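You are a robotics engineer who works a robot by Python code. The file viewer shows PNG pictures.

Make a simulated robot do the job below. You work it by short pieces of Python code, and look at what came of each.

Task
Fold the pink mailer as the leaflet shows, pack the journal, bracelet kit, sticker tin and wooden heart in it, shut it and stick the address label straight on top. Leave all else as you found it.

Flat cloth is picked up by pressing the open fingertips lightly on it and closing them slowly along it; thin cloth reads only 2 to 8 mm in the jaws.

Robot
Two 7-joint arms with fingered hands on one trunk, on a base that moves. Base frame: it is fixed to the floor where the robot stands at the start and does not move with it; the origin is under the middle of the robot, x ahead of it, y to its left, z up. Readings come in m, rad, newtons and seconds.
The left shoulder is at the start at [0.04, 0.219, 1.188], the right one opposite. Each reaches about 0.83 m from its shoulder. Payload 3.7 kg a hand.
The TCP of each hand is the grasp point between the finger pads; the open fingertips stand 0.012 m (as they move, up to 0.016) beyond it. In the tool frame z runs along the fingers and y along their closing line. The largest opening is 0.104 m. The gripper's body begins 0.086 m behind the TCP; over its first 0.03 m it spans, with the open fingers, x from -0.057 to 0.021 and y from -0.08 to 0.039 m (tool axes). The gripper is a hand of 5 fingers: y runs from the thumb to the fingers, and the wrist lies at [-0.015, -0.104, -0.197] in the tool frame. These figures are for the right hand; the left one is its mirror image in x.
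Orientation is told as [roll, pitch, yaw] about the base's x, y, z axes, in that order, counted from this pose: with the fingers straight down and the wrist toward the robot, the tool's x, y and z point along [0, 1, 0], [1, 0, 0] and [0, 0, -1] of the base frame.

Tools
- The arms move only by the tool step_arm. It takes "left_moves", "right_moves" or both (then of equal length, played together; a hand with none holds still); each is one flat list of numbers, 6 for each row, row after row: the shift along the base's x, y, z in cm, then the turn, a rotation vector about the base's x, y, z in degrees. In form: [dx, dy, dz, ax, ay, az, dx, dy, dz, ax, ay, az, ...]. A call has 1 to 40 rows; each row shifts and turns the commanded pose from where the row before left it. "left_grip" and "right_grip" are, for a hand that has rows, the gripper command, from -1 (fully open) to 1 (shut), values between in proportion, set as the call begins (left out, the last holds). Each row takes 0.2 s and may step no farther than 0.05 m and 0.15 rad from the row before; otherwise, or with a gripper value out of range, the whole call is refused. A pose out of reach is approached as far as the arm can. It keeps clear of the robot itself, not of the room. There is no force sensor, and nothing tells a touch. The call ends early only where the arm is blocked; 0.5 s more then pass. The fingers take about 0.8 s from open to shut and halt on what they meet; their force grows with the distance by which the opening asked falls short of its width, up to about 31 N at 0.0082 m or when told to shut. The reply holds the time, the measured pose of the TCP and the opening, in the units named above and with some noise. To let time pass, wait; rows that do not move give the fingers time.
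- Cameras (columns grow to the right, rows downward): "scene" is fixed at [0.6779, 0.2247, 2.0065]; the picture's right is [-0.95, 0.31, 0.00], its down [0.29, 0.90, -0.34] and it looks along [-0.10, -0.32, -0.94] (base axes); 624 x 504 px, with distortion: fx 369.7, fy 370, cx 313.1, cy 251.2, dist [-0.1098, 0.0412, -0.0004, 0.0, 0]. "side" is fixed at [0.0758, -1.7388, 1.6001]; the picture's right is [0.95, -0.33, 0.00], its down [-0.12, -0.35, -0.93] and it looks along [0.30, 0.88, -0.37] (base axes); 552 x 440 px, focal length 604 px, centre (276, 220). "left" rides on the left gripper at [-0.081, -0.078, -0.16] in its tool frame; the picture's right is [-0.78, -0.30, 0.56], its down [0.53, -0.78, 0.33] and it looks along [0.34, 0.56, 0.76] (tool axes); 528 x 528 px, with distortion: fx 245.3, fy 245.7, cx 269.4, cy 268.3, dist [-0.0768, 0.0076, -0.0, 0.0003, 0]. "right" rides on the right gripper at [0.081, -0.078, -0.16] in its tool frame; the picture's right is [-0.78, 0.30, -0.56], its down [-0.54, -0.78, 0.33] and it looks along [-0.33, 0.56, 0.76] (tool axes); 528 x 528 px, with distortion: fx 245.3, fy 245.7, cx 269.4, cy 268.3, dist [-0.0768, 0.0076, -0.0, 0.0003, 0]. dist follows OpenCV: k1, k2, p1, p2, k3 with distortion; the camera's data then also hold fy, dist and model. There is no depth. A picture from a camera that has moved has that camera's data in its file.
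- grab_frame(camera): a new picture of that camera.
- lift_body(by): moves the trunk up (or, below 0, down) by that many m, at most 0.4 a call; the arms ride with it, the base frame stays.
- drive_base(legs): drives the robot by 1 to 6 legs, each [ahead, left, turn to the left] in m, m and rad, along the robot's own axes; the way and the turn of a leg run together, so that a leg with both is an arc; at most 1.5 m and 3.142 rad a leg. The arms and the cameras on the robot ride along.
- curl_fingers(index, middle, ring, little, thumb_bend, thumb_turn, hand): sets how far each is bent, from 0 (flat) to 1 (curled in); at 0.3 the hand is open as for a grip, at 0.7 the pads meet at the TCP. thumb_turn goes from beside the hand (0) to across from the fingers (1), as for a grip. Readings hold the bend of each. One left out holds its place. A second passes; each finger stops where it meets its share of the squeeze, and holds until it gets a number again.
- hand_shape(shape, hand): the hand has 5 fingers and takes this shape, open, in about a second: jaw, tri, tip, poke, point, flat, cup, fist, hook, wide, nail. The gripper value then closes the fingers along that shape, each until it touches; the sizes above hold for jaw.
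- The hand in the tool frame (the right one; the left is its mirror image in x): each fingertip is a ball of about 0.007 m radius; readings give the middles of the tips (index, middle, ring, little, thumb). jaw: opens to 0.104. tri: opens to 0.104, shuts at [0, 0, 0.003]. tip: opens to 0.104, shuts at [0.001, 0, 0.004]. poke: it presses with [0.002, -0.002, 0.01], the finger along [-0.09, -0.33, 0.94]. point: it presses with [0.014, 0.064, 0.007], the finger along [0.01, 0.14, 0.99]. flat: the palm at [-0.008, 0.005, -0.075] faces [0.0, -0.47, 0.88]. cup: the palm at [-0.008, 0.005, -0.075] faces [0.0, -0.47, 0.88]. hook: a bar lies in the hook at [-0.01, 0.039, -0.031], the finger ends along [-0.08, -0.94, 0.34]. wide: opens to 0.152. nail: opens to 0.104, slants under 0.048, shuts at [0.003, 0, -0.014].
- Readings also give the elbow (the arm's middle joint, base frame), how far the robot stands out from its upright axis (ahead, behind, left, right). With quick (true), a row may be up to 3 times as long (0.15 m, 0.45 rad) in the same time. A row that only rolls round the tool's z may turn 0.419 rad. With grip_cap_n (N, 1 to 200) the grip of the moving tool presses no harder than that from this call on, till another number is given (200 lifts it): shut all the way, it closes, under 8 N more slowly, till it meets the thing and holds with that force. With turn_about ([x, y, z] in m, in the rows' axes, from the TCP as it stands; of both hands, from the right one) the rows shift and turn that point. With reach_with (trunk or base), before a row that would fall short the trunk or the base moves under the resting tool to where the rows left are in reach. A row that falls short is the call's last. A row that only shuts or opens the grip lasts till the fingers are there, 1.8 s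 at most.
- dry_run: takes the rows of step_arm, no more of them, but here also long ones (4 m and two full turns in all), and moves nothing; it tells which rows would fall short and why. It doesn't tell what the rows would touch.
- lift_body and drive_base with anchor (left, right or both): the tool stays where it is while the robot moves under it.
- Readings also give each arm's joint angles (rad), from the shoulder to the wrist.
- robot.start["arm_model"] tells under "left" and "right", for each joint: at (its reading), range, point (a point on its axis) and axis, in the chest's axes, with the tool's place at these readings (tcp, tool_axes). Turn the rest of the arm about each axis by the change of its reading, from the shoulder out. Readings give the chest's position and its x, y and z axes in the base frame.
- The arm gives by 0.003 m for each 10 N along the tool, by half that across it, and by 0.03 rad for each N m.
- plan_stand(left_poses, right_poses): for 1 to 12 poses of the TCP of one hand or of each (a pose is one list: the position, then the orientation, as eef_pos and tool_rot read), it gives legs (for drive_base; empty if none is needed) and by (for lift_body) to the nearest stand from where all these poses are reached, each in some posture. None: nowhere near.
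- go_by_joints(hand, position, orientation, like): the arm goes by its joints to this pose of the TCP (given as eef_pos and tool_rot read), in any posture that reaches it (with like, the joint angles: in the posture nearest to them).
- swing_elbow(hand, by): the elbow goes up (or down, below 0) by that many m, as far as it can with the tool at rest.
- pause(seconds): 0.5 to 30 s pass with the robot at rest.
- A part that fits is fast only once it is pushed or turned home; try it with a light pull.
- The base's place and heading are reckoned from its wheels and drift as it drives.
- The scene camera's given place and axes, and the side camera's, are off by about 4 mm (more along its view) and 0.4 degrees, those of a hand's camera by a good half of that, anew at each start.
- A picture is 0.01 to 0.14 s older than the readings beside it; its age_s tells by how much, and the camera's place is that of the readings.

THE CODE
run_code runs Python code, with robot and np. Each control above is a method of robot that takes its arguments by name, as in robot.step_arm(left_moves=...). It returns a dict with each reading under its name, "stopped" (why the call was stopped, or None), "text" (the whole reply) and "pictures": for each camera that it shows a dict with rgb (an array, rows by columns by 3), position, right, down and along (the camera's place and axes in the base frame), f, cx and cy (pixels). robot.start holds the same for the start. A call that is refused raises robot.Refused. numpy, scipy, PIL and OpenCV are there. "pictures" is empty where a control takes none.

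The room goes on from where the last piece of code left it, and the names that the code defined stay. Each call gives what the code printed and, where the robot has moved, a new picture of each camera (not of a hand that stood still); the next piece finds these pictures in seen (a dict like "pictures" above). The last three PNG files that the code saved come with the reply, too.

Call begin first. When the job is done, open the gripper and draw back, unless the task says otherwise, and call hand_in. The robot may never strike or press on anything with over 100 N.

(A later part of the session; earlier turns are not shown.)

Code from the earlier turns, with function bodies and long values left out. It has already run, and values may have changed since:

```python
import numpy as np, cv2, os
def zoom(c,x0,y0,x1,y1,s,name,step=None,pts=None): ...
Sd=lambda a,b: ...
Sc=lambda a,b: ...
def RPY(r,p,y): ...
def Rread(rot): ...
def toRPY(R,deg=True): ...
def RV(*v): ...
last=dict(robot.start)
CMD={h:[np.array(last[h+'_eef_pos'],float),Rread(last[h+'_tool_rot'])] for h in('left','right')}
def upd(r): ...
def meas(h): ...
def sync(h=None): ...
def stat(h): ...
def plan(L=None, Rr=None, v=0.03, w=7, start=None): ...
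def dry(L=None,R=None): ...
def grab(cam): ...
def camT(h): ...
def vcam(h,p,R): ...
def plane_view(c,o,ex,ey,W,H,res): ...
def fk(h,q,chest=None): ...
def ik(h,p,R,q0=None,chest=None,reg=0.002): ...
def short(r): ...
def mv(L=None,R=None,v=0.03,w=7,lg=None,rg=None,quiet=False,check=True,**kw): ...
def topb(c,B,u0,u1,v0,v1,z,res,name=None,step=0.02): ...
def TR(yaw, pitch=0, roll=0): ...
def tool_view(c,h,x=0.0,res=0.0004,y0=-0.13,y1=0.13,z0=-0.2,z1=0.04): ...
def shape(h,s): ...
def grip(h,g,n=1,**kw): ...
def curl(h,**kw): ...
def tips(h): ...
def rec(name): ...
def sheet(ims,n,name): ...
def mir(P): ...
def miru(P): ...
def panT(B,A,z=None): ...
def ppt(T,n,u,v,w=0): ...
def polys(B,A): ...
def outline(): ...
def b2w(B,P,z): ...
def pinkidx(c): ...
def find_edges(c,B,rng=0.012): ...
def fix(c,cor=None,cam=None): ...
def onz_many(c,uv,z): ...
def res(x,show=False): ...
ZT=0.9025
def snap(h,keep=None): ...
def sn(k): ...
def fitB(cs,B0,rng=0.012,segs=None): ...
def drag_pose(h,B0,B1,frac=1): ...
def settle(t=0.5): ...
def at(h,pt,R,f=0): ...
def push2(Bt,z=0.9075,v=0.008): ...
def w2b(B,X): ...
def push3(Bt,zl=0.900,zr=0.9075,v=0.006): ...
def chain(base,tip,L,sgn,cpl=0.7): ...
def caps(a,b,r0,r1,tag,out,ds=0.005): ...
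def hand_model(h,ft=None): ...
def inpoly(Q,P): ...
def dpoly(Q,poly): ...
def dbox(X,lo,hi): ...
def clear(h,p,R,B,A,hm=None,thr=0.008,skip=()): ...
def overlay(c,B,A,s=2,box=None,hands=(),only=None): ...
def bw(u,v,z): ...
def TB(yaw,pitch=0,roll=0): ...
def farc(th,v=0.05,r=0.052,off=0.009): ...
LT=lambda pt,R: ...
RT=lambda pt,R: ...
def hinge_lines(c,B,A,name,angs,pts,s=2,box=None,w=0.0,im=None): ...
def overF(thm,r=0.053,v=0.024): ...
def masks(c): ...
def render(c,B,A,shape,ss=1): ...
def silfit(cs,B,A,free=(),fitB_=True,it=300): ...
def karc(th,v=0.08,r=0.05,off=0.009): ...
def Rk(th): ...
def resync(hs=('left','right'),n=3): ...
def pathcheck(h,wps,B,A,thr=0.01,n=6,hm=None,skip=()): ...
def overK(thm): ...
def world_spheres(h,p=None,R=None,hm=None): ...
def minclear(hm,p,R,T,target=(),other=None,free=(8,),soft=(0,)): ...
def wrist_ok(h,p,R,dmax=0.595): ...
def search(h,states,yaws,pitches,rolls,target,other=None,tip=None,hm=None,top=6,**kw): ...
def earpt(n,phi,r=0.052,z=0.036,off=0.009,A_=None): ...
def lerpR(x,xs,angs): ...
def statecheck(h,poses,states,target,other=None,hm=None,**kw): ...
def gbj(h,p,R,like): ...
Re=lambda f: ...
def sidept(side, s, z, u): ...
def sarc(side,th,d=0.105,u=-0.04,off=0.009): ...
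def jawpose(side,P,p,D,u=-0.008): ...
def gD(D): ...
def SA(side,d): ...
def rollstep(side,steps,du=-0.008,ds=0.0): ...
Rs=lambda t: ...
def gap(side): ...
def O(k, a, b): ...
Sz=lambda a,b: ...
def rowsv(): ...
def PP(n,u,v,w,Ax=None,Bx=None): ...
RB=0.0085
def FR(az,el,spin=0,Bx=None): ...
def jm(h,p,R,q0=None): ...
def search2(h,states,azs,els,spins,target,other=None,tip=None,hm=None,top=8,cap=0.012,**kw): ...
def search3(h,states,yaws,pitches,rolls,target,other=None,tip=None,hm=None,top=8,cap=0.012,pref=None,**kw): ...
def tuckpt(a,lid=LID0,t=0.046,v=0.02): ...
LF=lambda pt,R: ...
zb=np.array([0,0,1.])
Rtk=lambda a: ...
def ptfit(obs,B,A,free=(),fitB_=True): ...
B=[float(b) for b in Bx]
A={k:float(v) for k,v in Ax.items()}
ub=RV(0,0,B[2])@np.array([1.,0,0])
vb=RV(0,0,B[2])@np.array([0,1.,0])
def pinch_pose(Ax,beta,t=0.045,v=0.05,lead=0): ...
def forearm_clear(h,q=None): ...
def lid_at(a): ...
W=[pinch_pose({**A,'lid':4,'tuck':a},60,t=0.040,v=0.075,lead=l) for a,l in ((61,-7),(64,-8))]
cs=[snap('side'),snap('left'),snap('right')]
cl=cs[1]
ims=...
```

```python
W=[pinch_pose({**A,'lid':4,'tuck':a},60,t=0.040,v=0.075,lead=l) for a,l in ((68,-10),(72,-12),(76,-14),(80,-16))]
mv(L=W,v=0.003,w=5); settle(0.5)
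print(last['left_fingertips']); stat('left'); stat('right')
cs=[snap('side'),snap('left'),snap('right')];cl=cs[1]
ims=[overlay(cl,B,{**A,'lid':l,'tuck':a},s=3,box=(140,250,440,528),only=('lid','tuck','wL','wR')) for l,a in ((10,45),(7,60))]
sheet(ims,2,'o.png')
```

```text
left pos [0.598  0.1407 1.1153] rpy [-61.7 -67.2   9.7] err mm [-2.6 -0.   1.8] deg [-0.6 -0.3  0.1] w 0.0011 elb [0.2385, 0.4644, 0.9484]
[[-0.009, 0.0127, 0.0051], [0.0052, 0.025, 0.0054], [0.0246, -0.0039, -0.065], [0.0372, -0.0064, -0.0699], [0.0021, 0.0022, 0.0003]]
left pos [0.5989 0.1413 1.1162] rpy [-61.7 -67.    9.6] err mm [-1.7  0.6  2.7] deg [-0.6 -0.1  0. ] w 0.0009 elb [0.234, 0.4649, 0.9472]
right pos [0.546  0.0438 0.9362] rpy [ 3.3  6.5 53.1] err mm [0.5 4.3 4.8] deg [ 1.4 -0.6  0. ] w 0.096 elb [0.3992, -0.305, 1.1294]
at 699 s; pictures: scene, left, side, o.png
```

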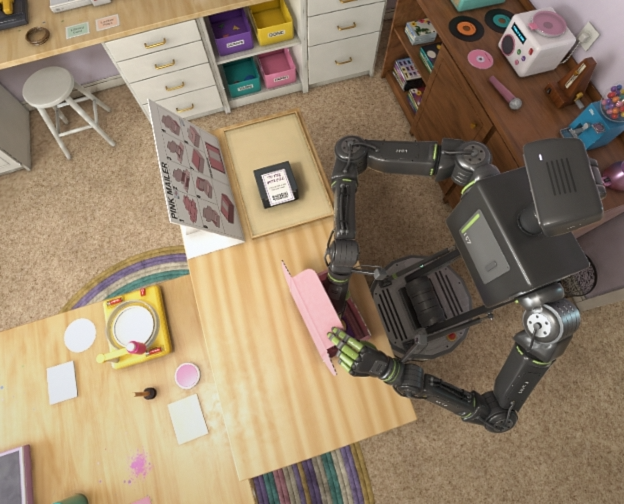

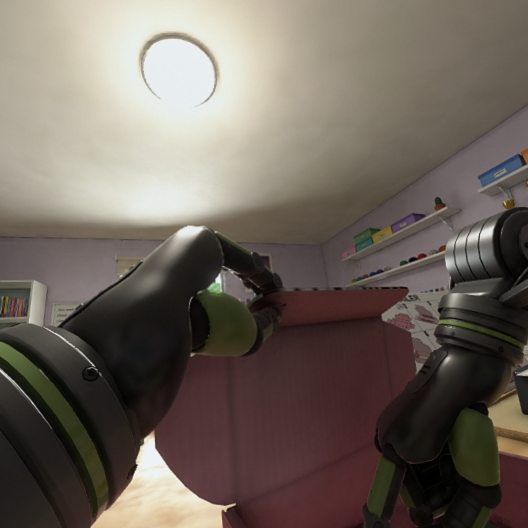

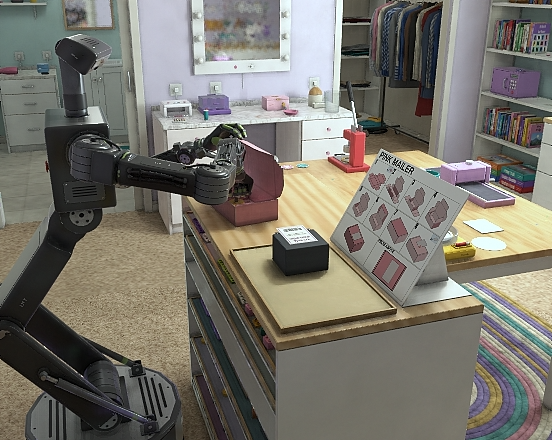

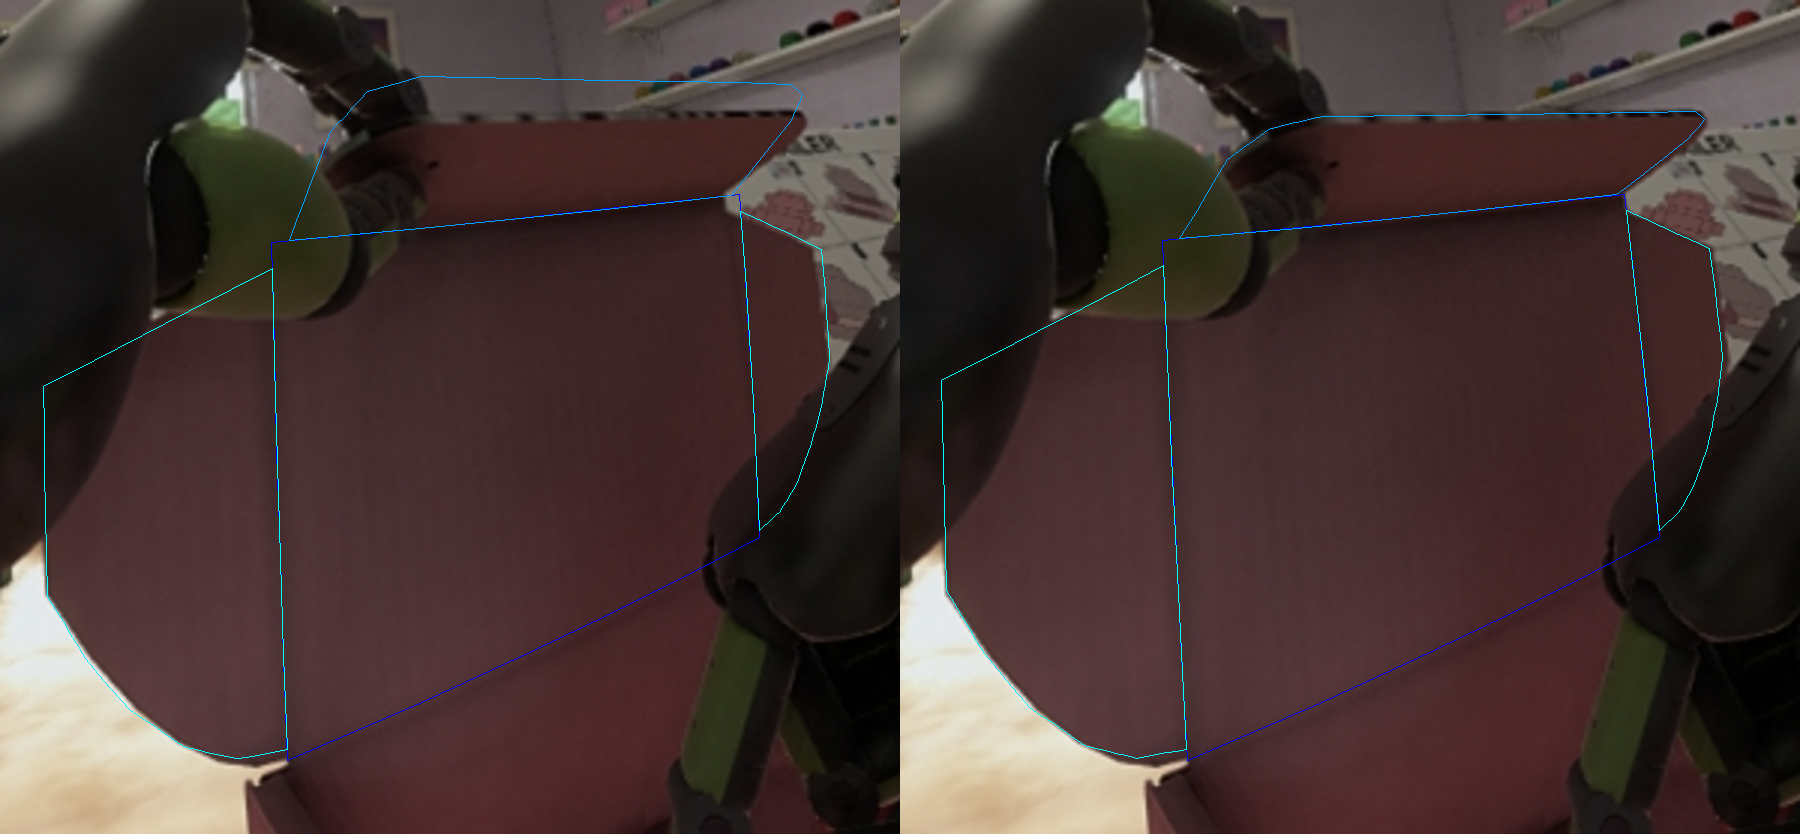

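```python
W=[pinch_pose({**A,'lid':4,'tuck':a},60,t=0.040,v=0.075,lead=l) for a,l in ((85,-15),(90,-15),(95,-15),(100,-15),(104,-16))]
for p,R in W[-2:]:
    print(minclear(hand_model('left'),p,R,panT(B,{**A,'lid':6,'tuck':92},ZT-0.0012),('tuck',),other=world_spheres('right'),free=(8,9,12,0,1,4)))
mv(L=W,v=0.004,w=5); settle(0.5)
print(last['left_fingertips'],forearm_clear('left')); stat('left'); stat('right')
cs=[snap('side'),snap('left'),snap('right')];cl=cs[1]
ims=[overlay(cl,B,{**A,'lid':l,'tuck':a},s=3,box=(140,250,440,528),only=('lid','tuck','wL','wR')) for l,a in ((7,85),(5,95))]
sheet(ims,2,'o.png')
```

```text
(np.float64(0.015256501013274672), 'tuck:ring')
(np.float64(0.014717948552129437), 'tuck:ring')
left pos [0.6021 0.1416 1.0969] rpy [155.3 -89.  152.3] err mm [ 0.1  0.7 -0. ] deg [-0.6  0.1 -0.3] w 0.002 elb [0.2493, 0.4596, 0.95]
[[-0.009, 0.0127, 0.0051], [0.0052, 0.025, 0.0054], [0.0246, -0.0039, -0.065], [0.0372, -0.0064, -0.0699], [0.0027, 0.0017, 0.0002]] (np.float64(0.03597863456139744), array([0.2463, 0.4606, 0.9481]))
left pos [0.6026 0.1417 1.0968] rpy [154.  -89.  153.8] err mm [ 0.6  0.8 -0.1] deg [-0.6  0.1 -0.3] w 0.002 elb [0.2493, 0.4596, 0.95]
right pos [0.5461 0.0436 0.9359] rpy [ 3.3  6.6 53.1] err mm [0.6 4.1 4.5] deg [ 1.3 -0.6  0. ] w 0.096 elb [0.3989, -0.3088, 1.1305]
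at 702 s; pictures: scene, left, side, o.png
```

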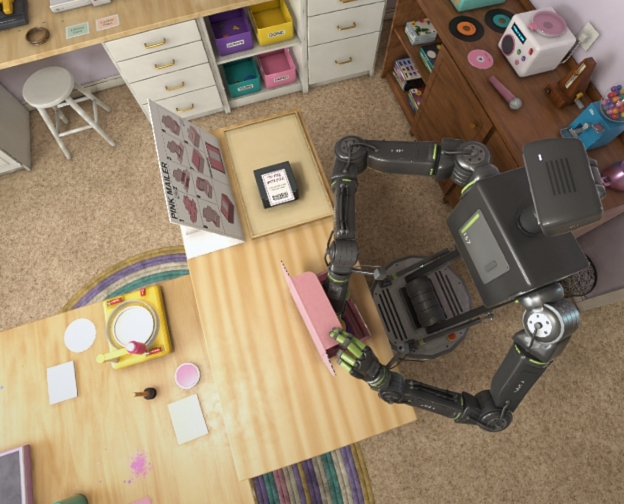

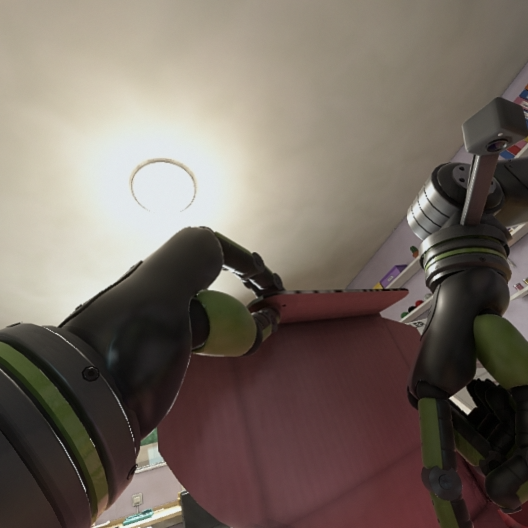

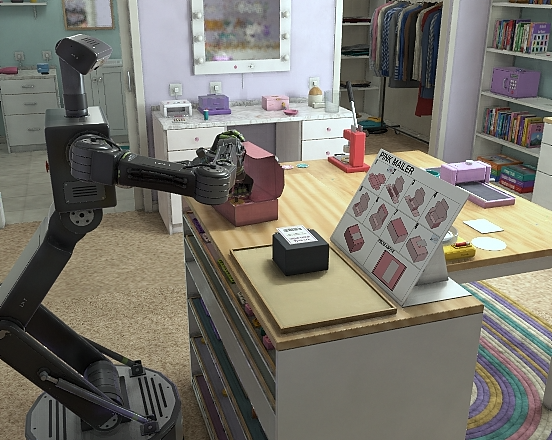

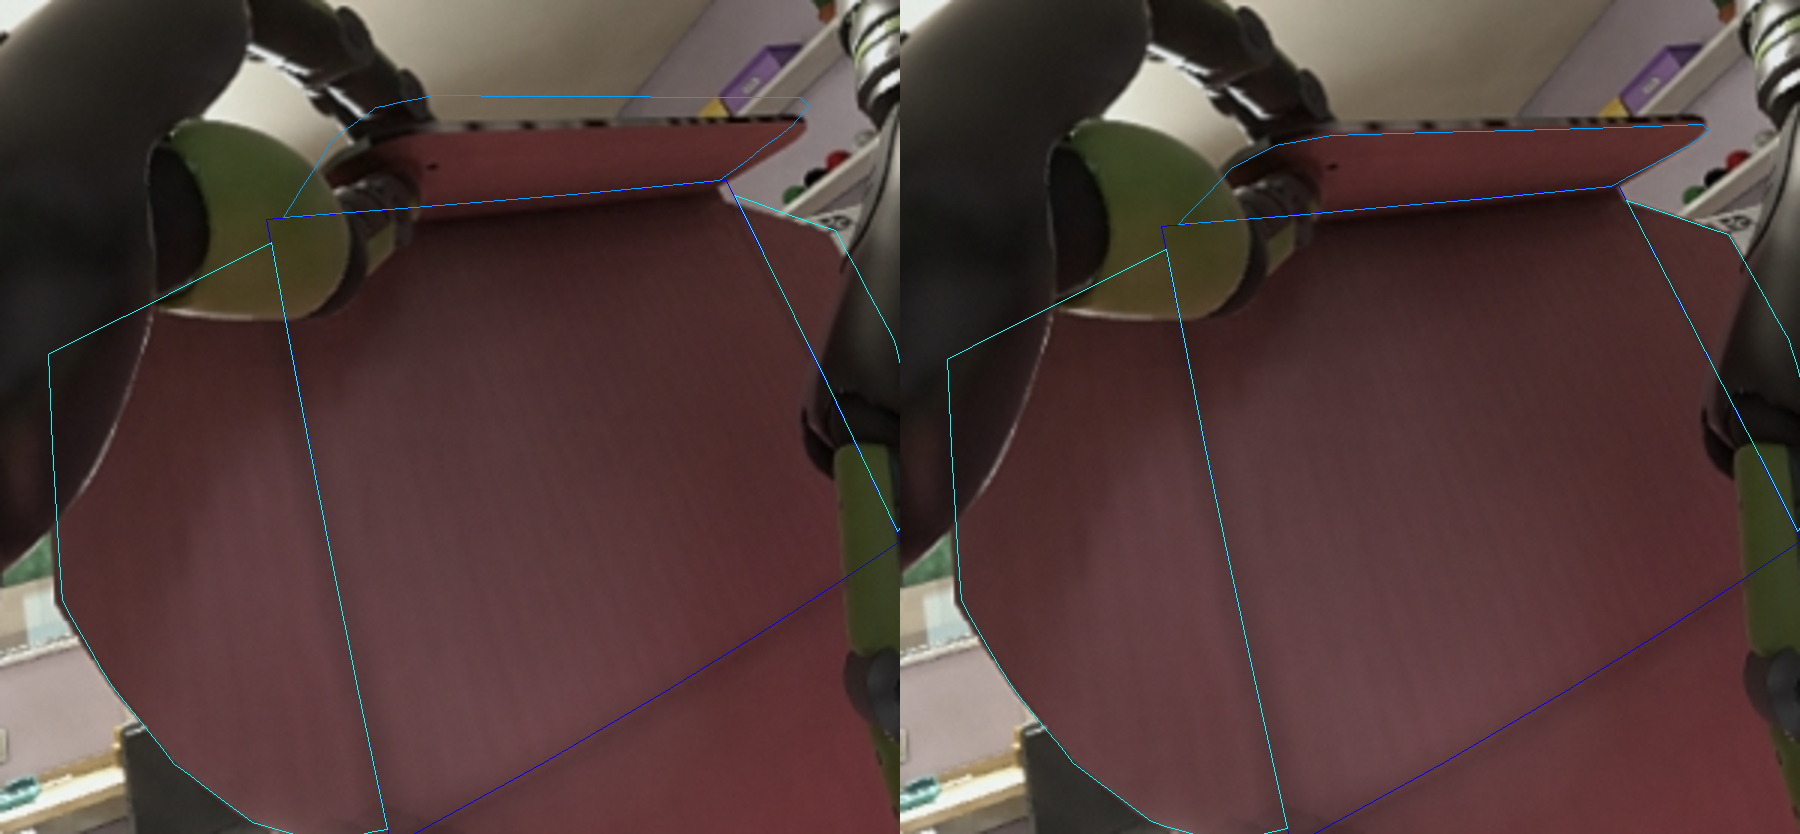

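```python
W=[pinch_pose({**A,'lid':5,'tuck':a},60,t=0.040,v=0.075,lead=l) for a,l in ((95,-15),(88,-16),(81,-17))]
mv(L=W,v=0.006,w=5)
grip('left',0.3,3); print(last['left_fingertips'])
p,R=CMD['left']
mv(L=[(p-0.05*R[:,2],R),(p-0.10*R[:,2]+0.02*vb,R)],v=0.015)
cl=snap('left')
ims=[overlay(cl,B,{**A,'lid':l,'tuck':a},s=3,box=(200,200,500,500),only=('lid','tuck','wL','wR')) for l,a in ((8,55),(8,65))]
sheet(ims,2,'o.png')
```

```text
left pos [0.5997 0.1401 1.1108] rpy [-60.7 -67.6   8.9] err mm [ 1.6 -0.3 -1.2] deg [-0.3  0.3  0.2] w 0.0023 elb [0.2355, 0.4666, 0.9472]
[[-0.0088, 0.0255, 0.0041], [0.0089, 0.025, 0.0042], [0.0251, -0.0071, -0.0562], [0.0359, -0.0092, -0.0623], [-0.0006, -0.0258, 0.0033]]
left pos [0.5368 0.2406 1.1301] rpy [-59.9 -68.1   8.1] err mm [-0.5  1.1 -0.7] deg [ 0.  -0.1  0.1] w 0.036 elb [0.1485, 0.5492, 1.014]
at 708 s; pictures: scene, left, side, o.png
```

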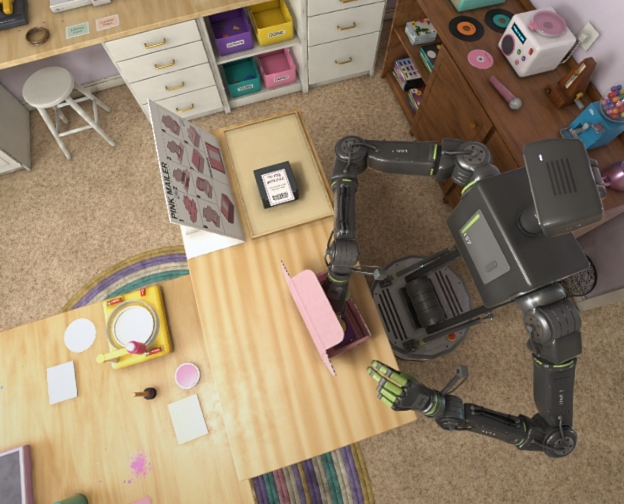

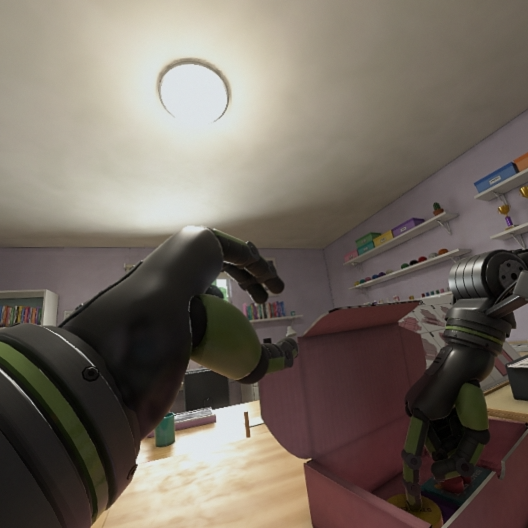

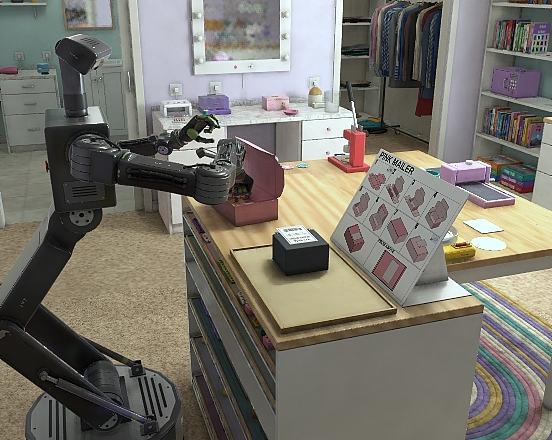

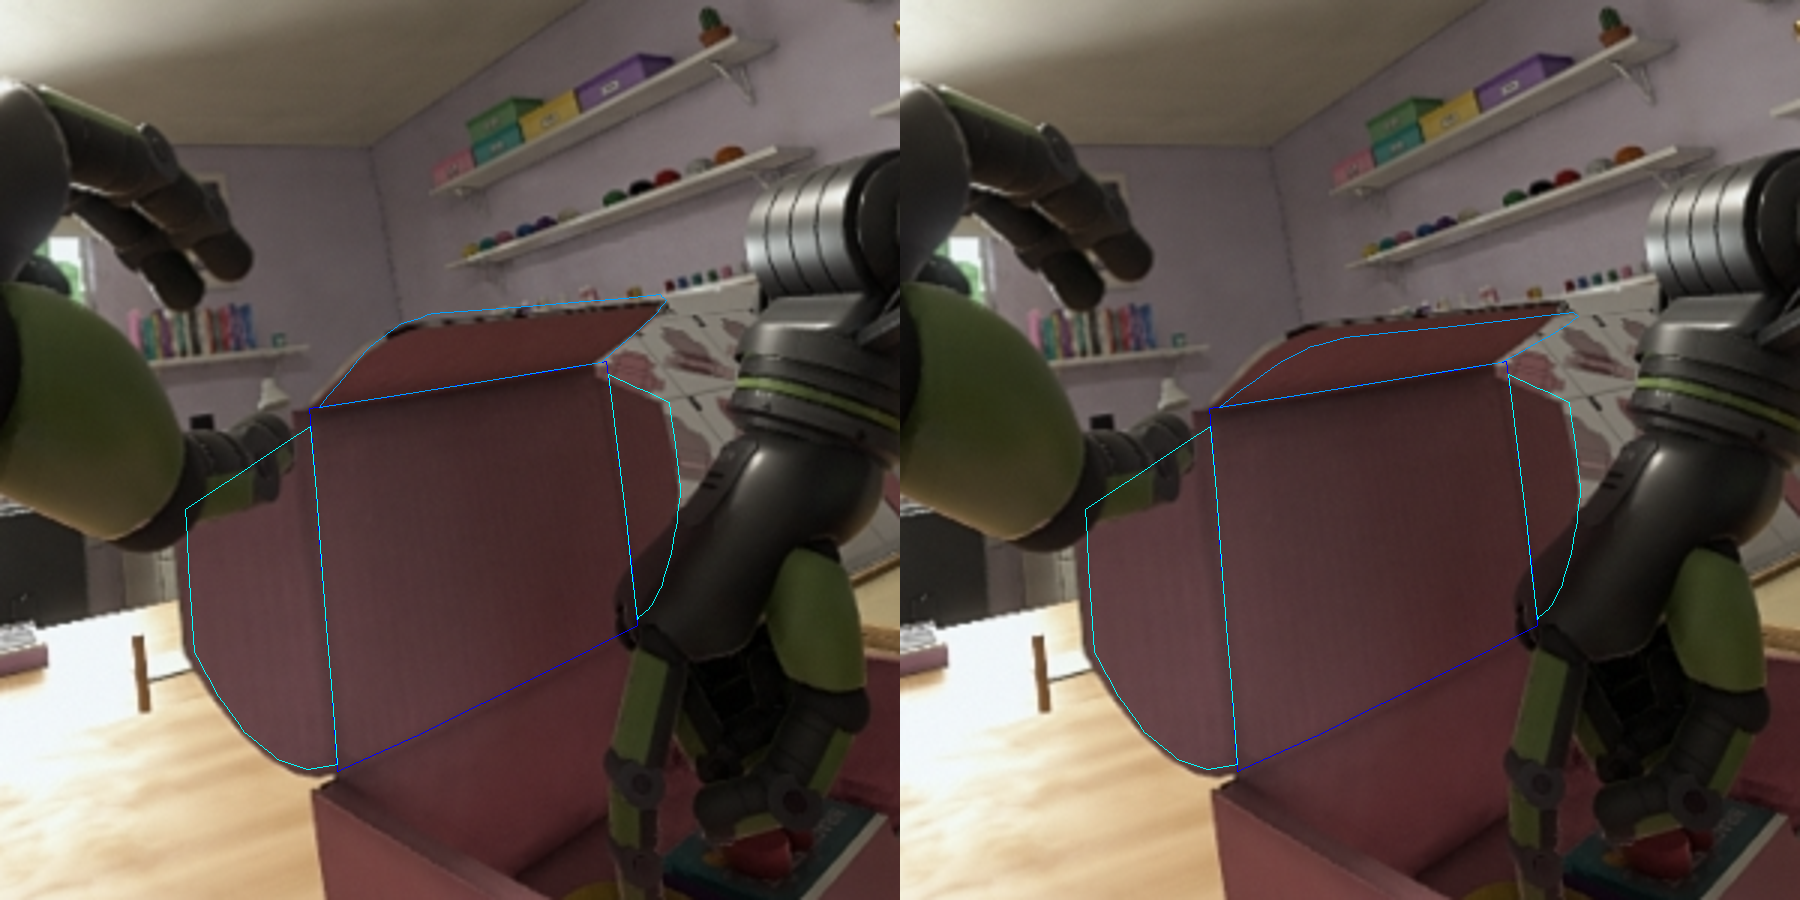

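```python
A['tuck']=60.0;A['lid']=7.0
mv(L=(np.array([0.53,0.33,1.12]),TR(-50,-15)))
shape('left','point')
print(last['left_fingertips'])
def wingpt(sd,a,s=0.036,d=0.038,lid=None,off=0.0):
    n='wL' if sd>0 else 'wR'
    return PP(n,0.14+s,sd*(0.102+d),-RB-off,{n:a,**({} if lid is None else {'lid':lid})})
othR=world_spheres('right')
for rng in [(0,15,30),(45,70,95),(0,30,60,95)]:
    print(rng)
    st=[(wingpt(1,a),{**A,'wL':a}) for a in rng]
    search3('left',st,range(-130,-49,10),range(-50,1,10),(-20,-10,0,10,20),('wL',),other=othR,top=6,cap=0.009,pref=(-85,-25,0))
```

```text
left pos [0.5301 0.3323 1.1201] rpy [ -0.1 -14.8 -49.9] err mm [0.1 2.3 0.1] deg [0.1 0.2 0.1] w 0.036 elb [0.2104, 0.5804, 1.1549]
[[-0.0145, 0.0618, 0.001], [0.0102, -0.0074, -0.0554], [0.025, -0.0107, -0.0581], [0.0369, -0.0098, -0.0633], [-0.017, 0.0328, -0.0255]]
(0, 15, 30)
[9.0, -120, 0, 10, 'wL:index'] q [ 1.46  0.42 -1.02  0.66 -1.36  1.74  1.42] e0.000 m0.27 wrist [0.7  0.37 1.21]
[9.0, -130, 0, 20, 'wL:index'] q [ 1.43  0.44 -0.99  0.69 -1.34  1.72  1.19] e0.000 m0.28 wrist [0.7  0.37 1.2 ]
[8.9, -90, -10, -10, 'wL:index'] q [ 1.32  0.56 -0.94  0.81 -1.24  1.64  2.  ] e0.000 m0.37 wrist [0.68 0.42 1.16]
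[8.9, -80, -10, -20, 'wL:index'] q [ 1.28  0.58 -0.93  0.83 -1.2   1.63  2.2 ] e0.000 m0.38 wrist [0.67 0.43 1.15]
[8.9, -120, -20, 20, 'wL:index'] q [ 1.29  0.48 -0.81  0.62 -1.18  1.7   1.27] e0.000 m0.31 wrist [0.69 0.43 1.13]
[8.8, -100, -20, 0, 'wL:index'] q [ 1.26  0.54 -0.85  0.73 -1.17  1.64  1.7 ] e0.000 m0.36 wrist [0.68 0.43 1.13]
(45, 70, 95)
[10.7, -90, -30, 0, 'wL:index'] q [ 0.96  0.75 -0.72  1.2  -1.03  1.34  1.88] e0.000 m0.67 wrist [0.61 0.45 1.09]
[10.5, -90, -20, 0, 'wL:index'] q [ 1.08  0.77 -0.83  1.25 -1.14  1.35  2.  ] e0.000 m0.65 wrist [0.61 0.43 1.13]
[10.2, -80, -30, 0, 'wL:index'] q [ 0.85  0.87 -0.71  1.44 -1.06  1.09  2.04] e0.000 m0.92 wrist [0.57 0.44 1.09]
[10.0, -80, -20, 0, 'wL:index'] q [ 1.01  0.89 -0.83  1.47 -1.18  1.15  2.2 ] e0.000 m0.80 wrist [0.57 0.43 1.13]
[11.0, -100, -30, 0, 'wL:index'] q [ 1.09  0.61 -0.75  0.91 -1.04  1.58  1.71] e0.000 m0.43 wrist [0.65 0.44 1.09]
[10.8, -100, -20, 0, 'wL:index'] q [ 1.17  0.64 -0.84  1.   -1.13  1.56  1.81] e0.000 m0.45 wrist [0.65 0.43 1.13]
(0, 30, 60, 95)
[9.0, -120, 0, 10, 'wL:index'] q [ 1.46  0.42 -1.02  0.66 -1.36  1.74  1.42] e0.000 m0.27 wrist [0.7  0.37 1.21]
[9.0, -130, 0, 20, 'wL:index'] q [ 1.43  0.44 -0.99  0.69 -1.34  1.72  1.19] e0.000 m0.28 wrist [0.7  0.37 1.2 ]
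[8.9, -90, -10, -10, 'wL:index'] q [ 1.32  0.56 -0.94  0.81 -1.24  1.64  2.  ] e0.000 m0.37 wrist [0.68 0.42 1.16]
[8.9, -80, -10, -20, 'wL:index'] q [ 1.28  0.58 -0.93  0.83 -1.2   1.63  2.2 ] e0.000 m0.38 wrist [0.67 0.43 1.15]
[8.9, -120, -20, 20, 'wL:index'] q [ 1.29  0.48 -0.81  0.62 -1.18  1.7   1.27] e0.000 m0.31 wrist [0.69 0.43 1.13]
[8.8, -100, -20, 0, 'wL:index'] q [ 1.26  0.54 -0.85  0.73 -1.17  1.64  1.7 ] e0.000 m0.36 wrist [0.68 0.43 1.13]
at 712 s; pictures: scene, right, left, side
```

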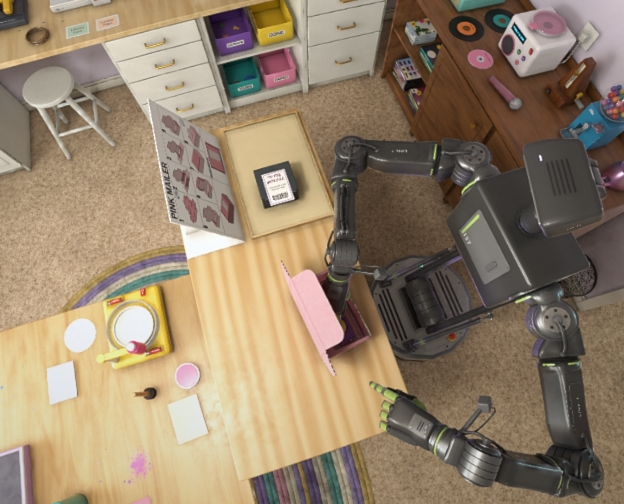

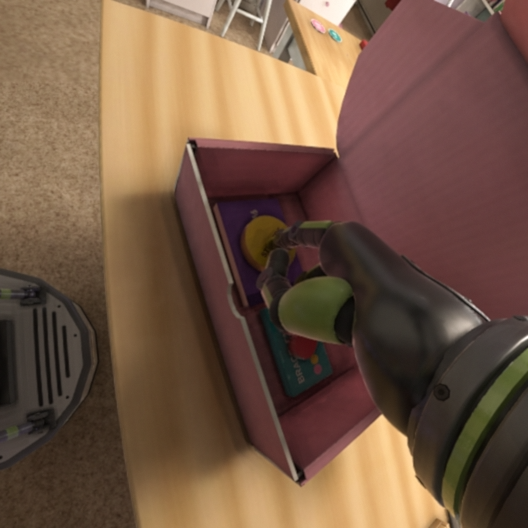

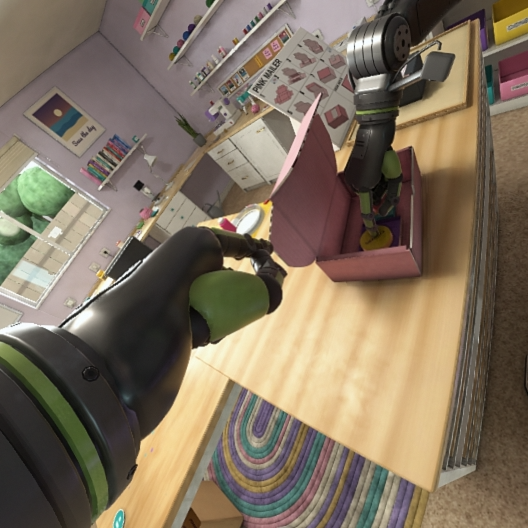

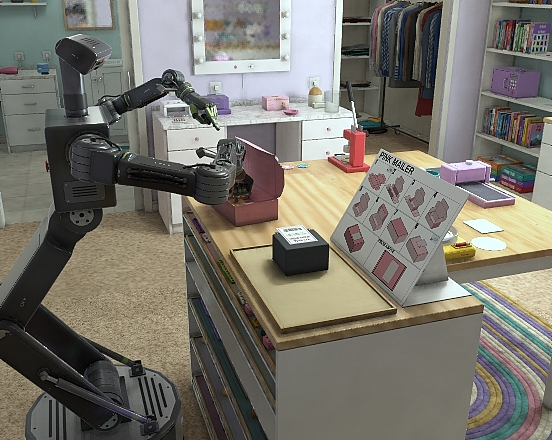

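```python
Rw=lambda a:lerpR(a,[0,45,95],[(-100,-20,0),(-90,-24,0),(-85,-25,0)])
p0=wingpt(1,0,off=0.010)
W=[LT(p0+0.07*vb+0.05*zb,Rw(0)),LT(p0+0.03*vb+0.015*zb+0.003*ub,Rw(0)),LT(p0,Rw(0))]
pathcheck('left',W,B,A,thr=0.012)
mv(L=W[:2]); mv(L=W[2],v=0.01); settle(0.5)
print(tips('left')[0]-p0)
cs=[snap('side'),snap('left'),snap('right')]
sheet([overlay(cs[1],B,A,s=1.7),overlay(cs[2],B,A,s=1.7)],2,'o.png')
```

```text
left near: {(2, 'wL', 'itip'): 9.9, (2, 'wL', 'index'): 11.1}
left pos [0.6681 0.3029 1.0004] rpy [  0.1 -20.1 -91.9] err mm [ 0.6  0.9 -0.7] deg [-0.1 -0.1  0.1] w 0.0001 elb [0.3976, 0.425, 1.1322]
left pos [0.6688 0.2731 0.9846] rpy [  0.  -20.1 -91.7] err mm [ 0.1  1.2 -1.5] deg [-0.1  0.   0.3] w 0.0001 elb [0.3933, 0.4173, 1.1138]
[ 0.002   0.0035 -0.0052]
at 716 s; pictures: scene, right, left, side, o.png
```

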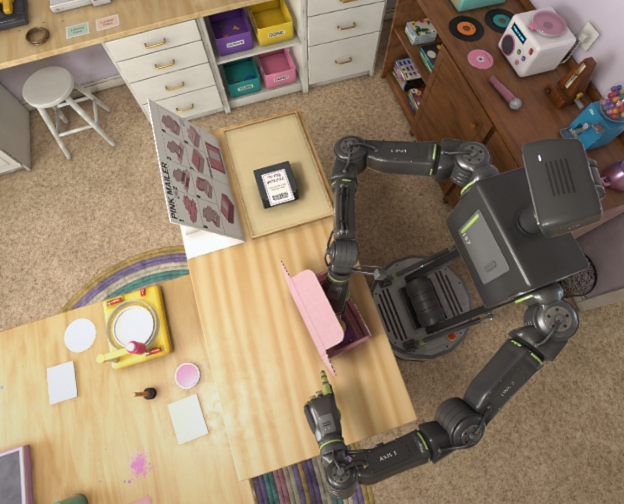

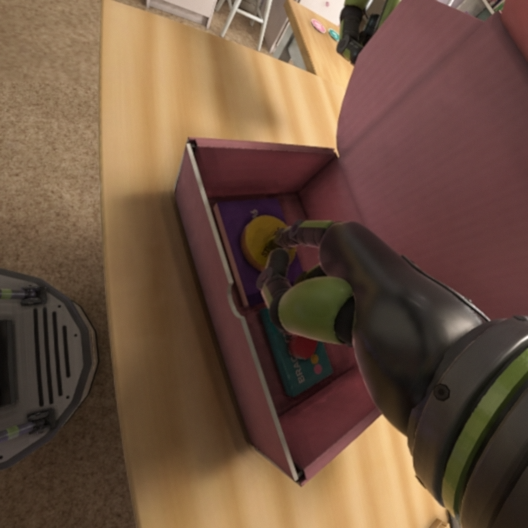

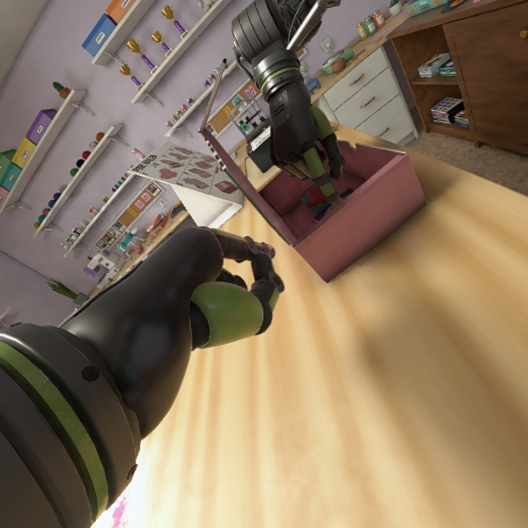

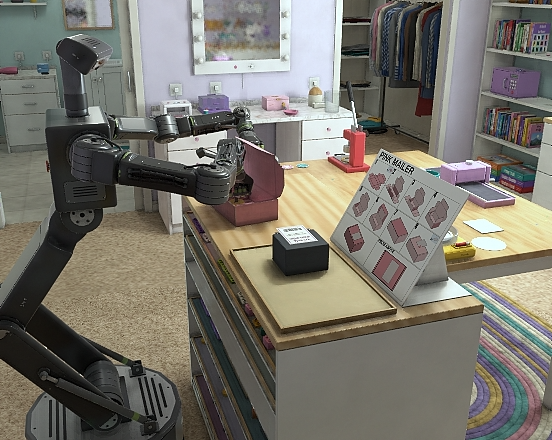

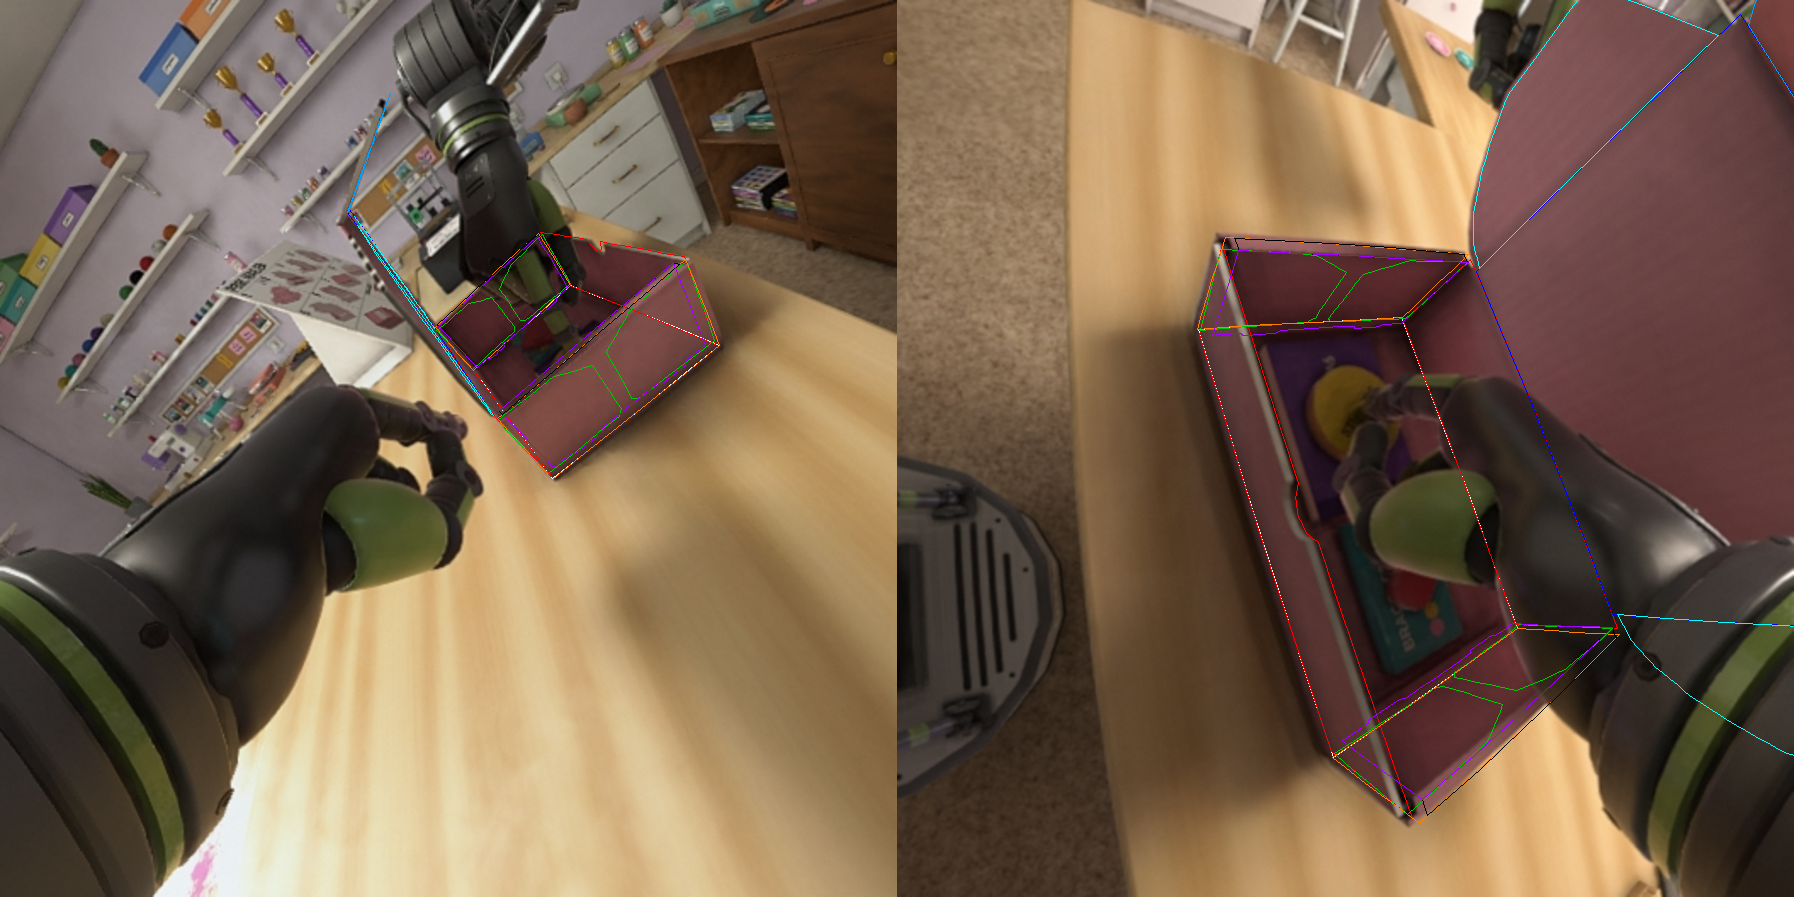

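```python
print(last['left_fingertips'][0],last['left_bend'])
TIPL=np.array(last['left_fingertips'][0])
LT2=lambda pt,R:at('left',np.array(pt)+[0,-0.001,0.0015],R,TIPL)
mv(L=LT2(wingpt(1,0,off=0.004),Rw(0)),v=0.005); print(tips('left')[0]-wingpt(1,0,off=0.004))
mv(L=[LT2(wingpt(1,a),Rw(a)) for a in (0,8,16,24,32,40)],v=0.004)
print(tips('left')[0]-wingpt(1,40),last['left_fingertips'][0])
cs=[snap('side'),snap('left'),snap('right')]
Ax={**A,'wL':30,'lid':12}
sheet([overlay(cs[1],B,Ax,s=3,box=(170,30,470,330)),overlay(cs[2],B,Ax,s=3,box=(228,0,528,300))],2,'o.png')
```

```text
[-0.013, 0.059, 0.0024] [0.29, 1.0, 1.0, 1.0, 0.98, 0.87]
left pos [0.661  0.2691 0.9902] rpy [  0.  -20.1 -91.7] err mm [-0.5  1.5 -0.3] deg [-0.1  0.   0.3] w 0.0001 elb [0.3903, 0.4346, 1.1083]
[-0.0002  0.0005  0.0013]
left pos [0.6245 0.2627 0.9854] rpy [ -0.5 -23.8 -82.4] err mm [1.1 2.3 1.5] deg [-0.3  0.4  0.5] w 0.0959 elb [0.3341, 0.4877, 1.074]
[ 0.0007 -0.0002  0.0067] [-0.0143, 0.0616, -0.0001]
at 720 s; pictures: scene, right, left, side, o.png
```

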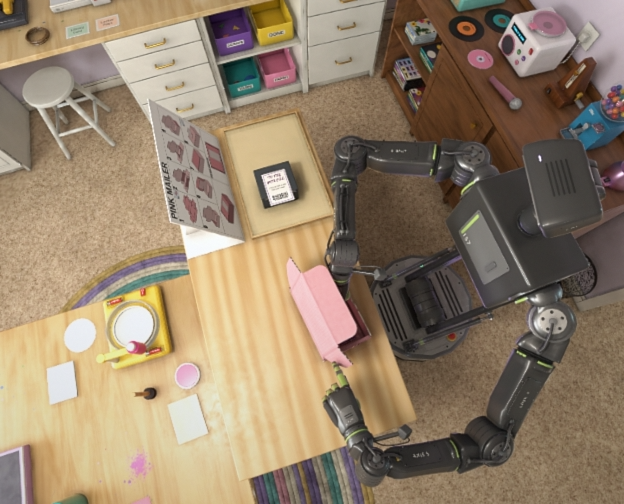

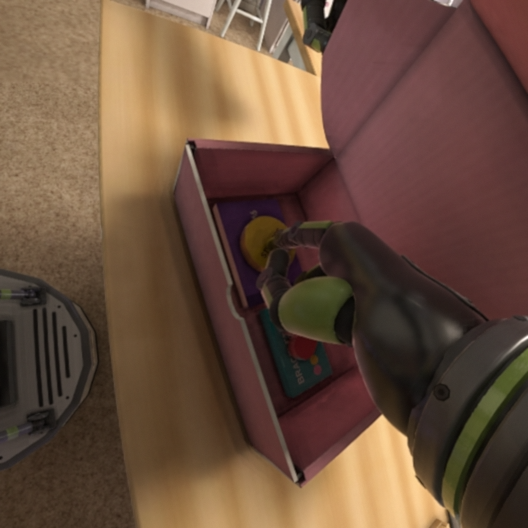

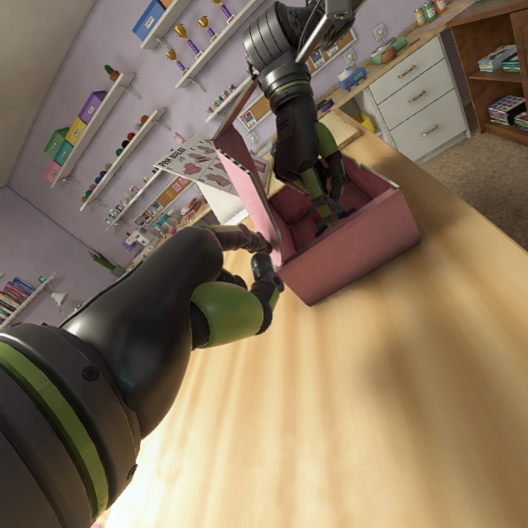

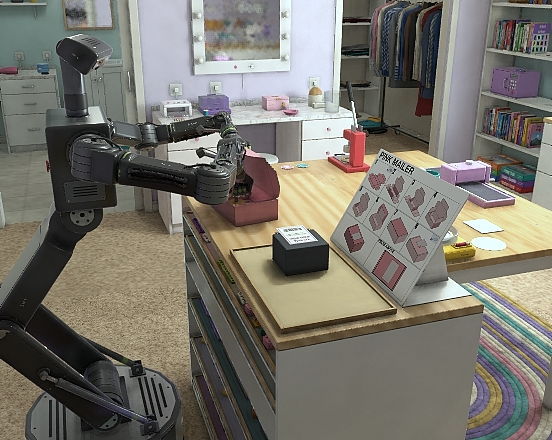

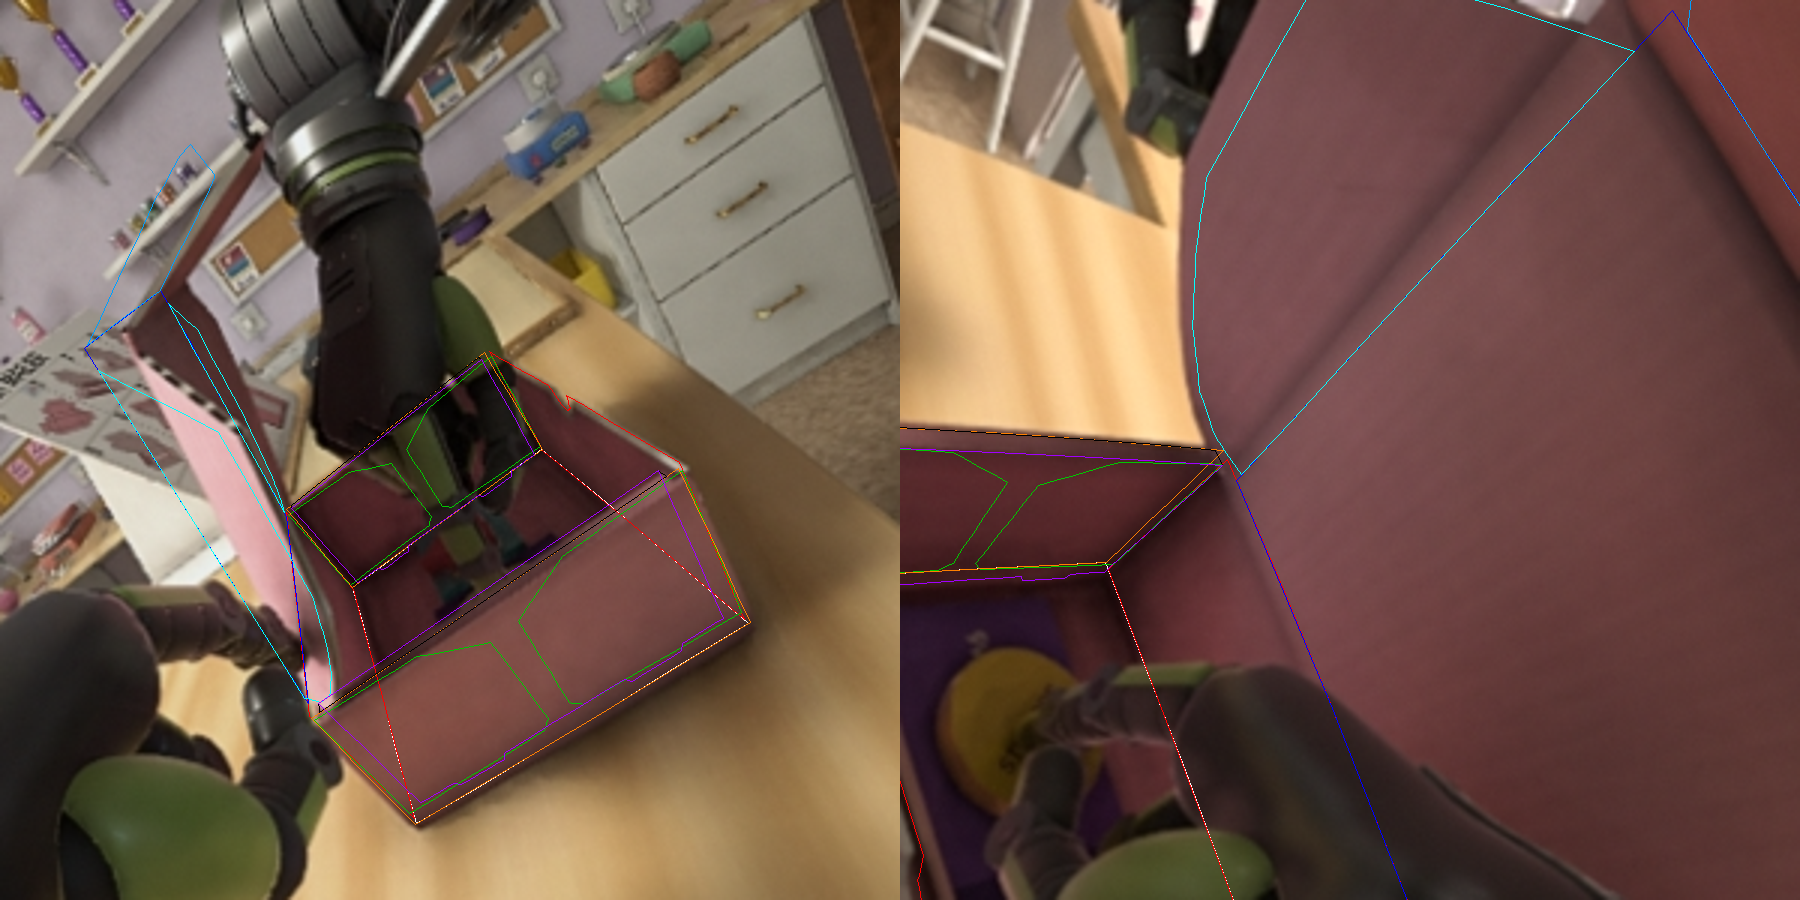

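```python
cl,cr=cs[1],cs[2]
obs=[(cl,'lid',0.279,0.102,170+122/3,30+332/3),(cl,'wL',0.25,0.16,170+236/3,30+425/3),(cl,'tuck',0.336,-0.085,170+262/3,30+150/3),(cl,'wR',0.25,-0.16,170+215/3,30+318/3),(cr,'wL',0.201,0.16,228+(1186-900)/3,160/3),(cr,'wL',0.272,0.102,228+(1578-900)/3,20/3)]
Bx,Ax=ptfit(obs,B,{**A,'lid':20,'wL':20},free=('lid','wL','tuck','K'),fitB_=False)
print(clear('right',*meas('right'),B,Ax,thr=0.02))
T=panT(B,Ax,ZT-0.0012)['wL'];print((tips('left')[0]-T[:3,3])@T[:3,:3])
sheet([overlay(cs[1],B,Ax,s=3,box=(170,30,470,330)),overlay(cs[2],B,Ax,s=3,box=(228,0,528,300))],2,'o.png')
```

```text
pt [0.5854 0.0628 8.0128] {'lid': 2.2, 'wL': 17.4, 'tuck': 64.9, 'K': 100.3} res [ 4.2 -6.4 -0.   0.3 -2.1  5.6  1.5 -1.6 -0.2  0.3  1.4  2.4]
[('F', 'thumb', 14.1), ('tuck', 'wrist', 1.6)]
[ 0.1823  0.1342 -0.012 ]
at 720 s; pictures: o.png
```

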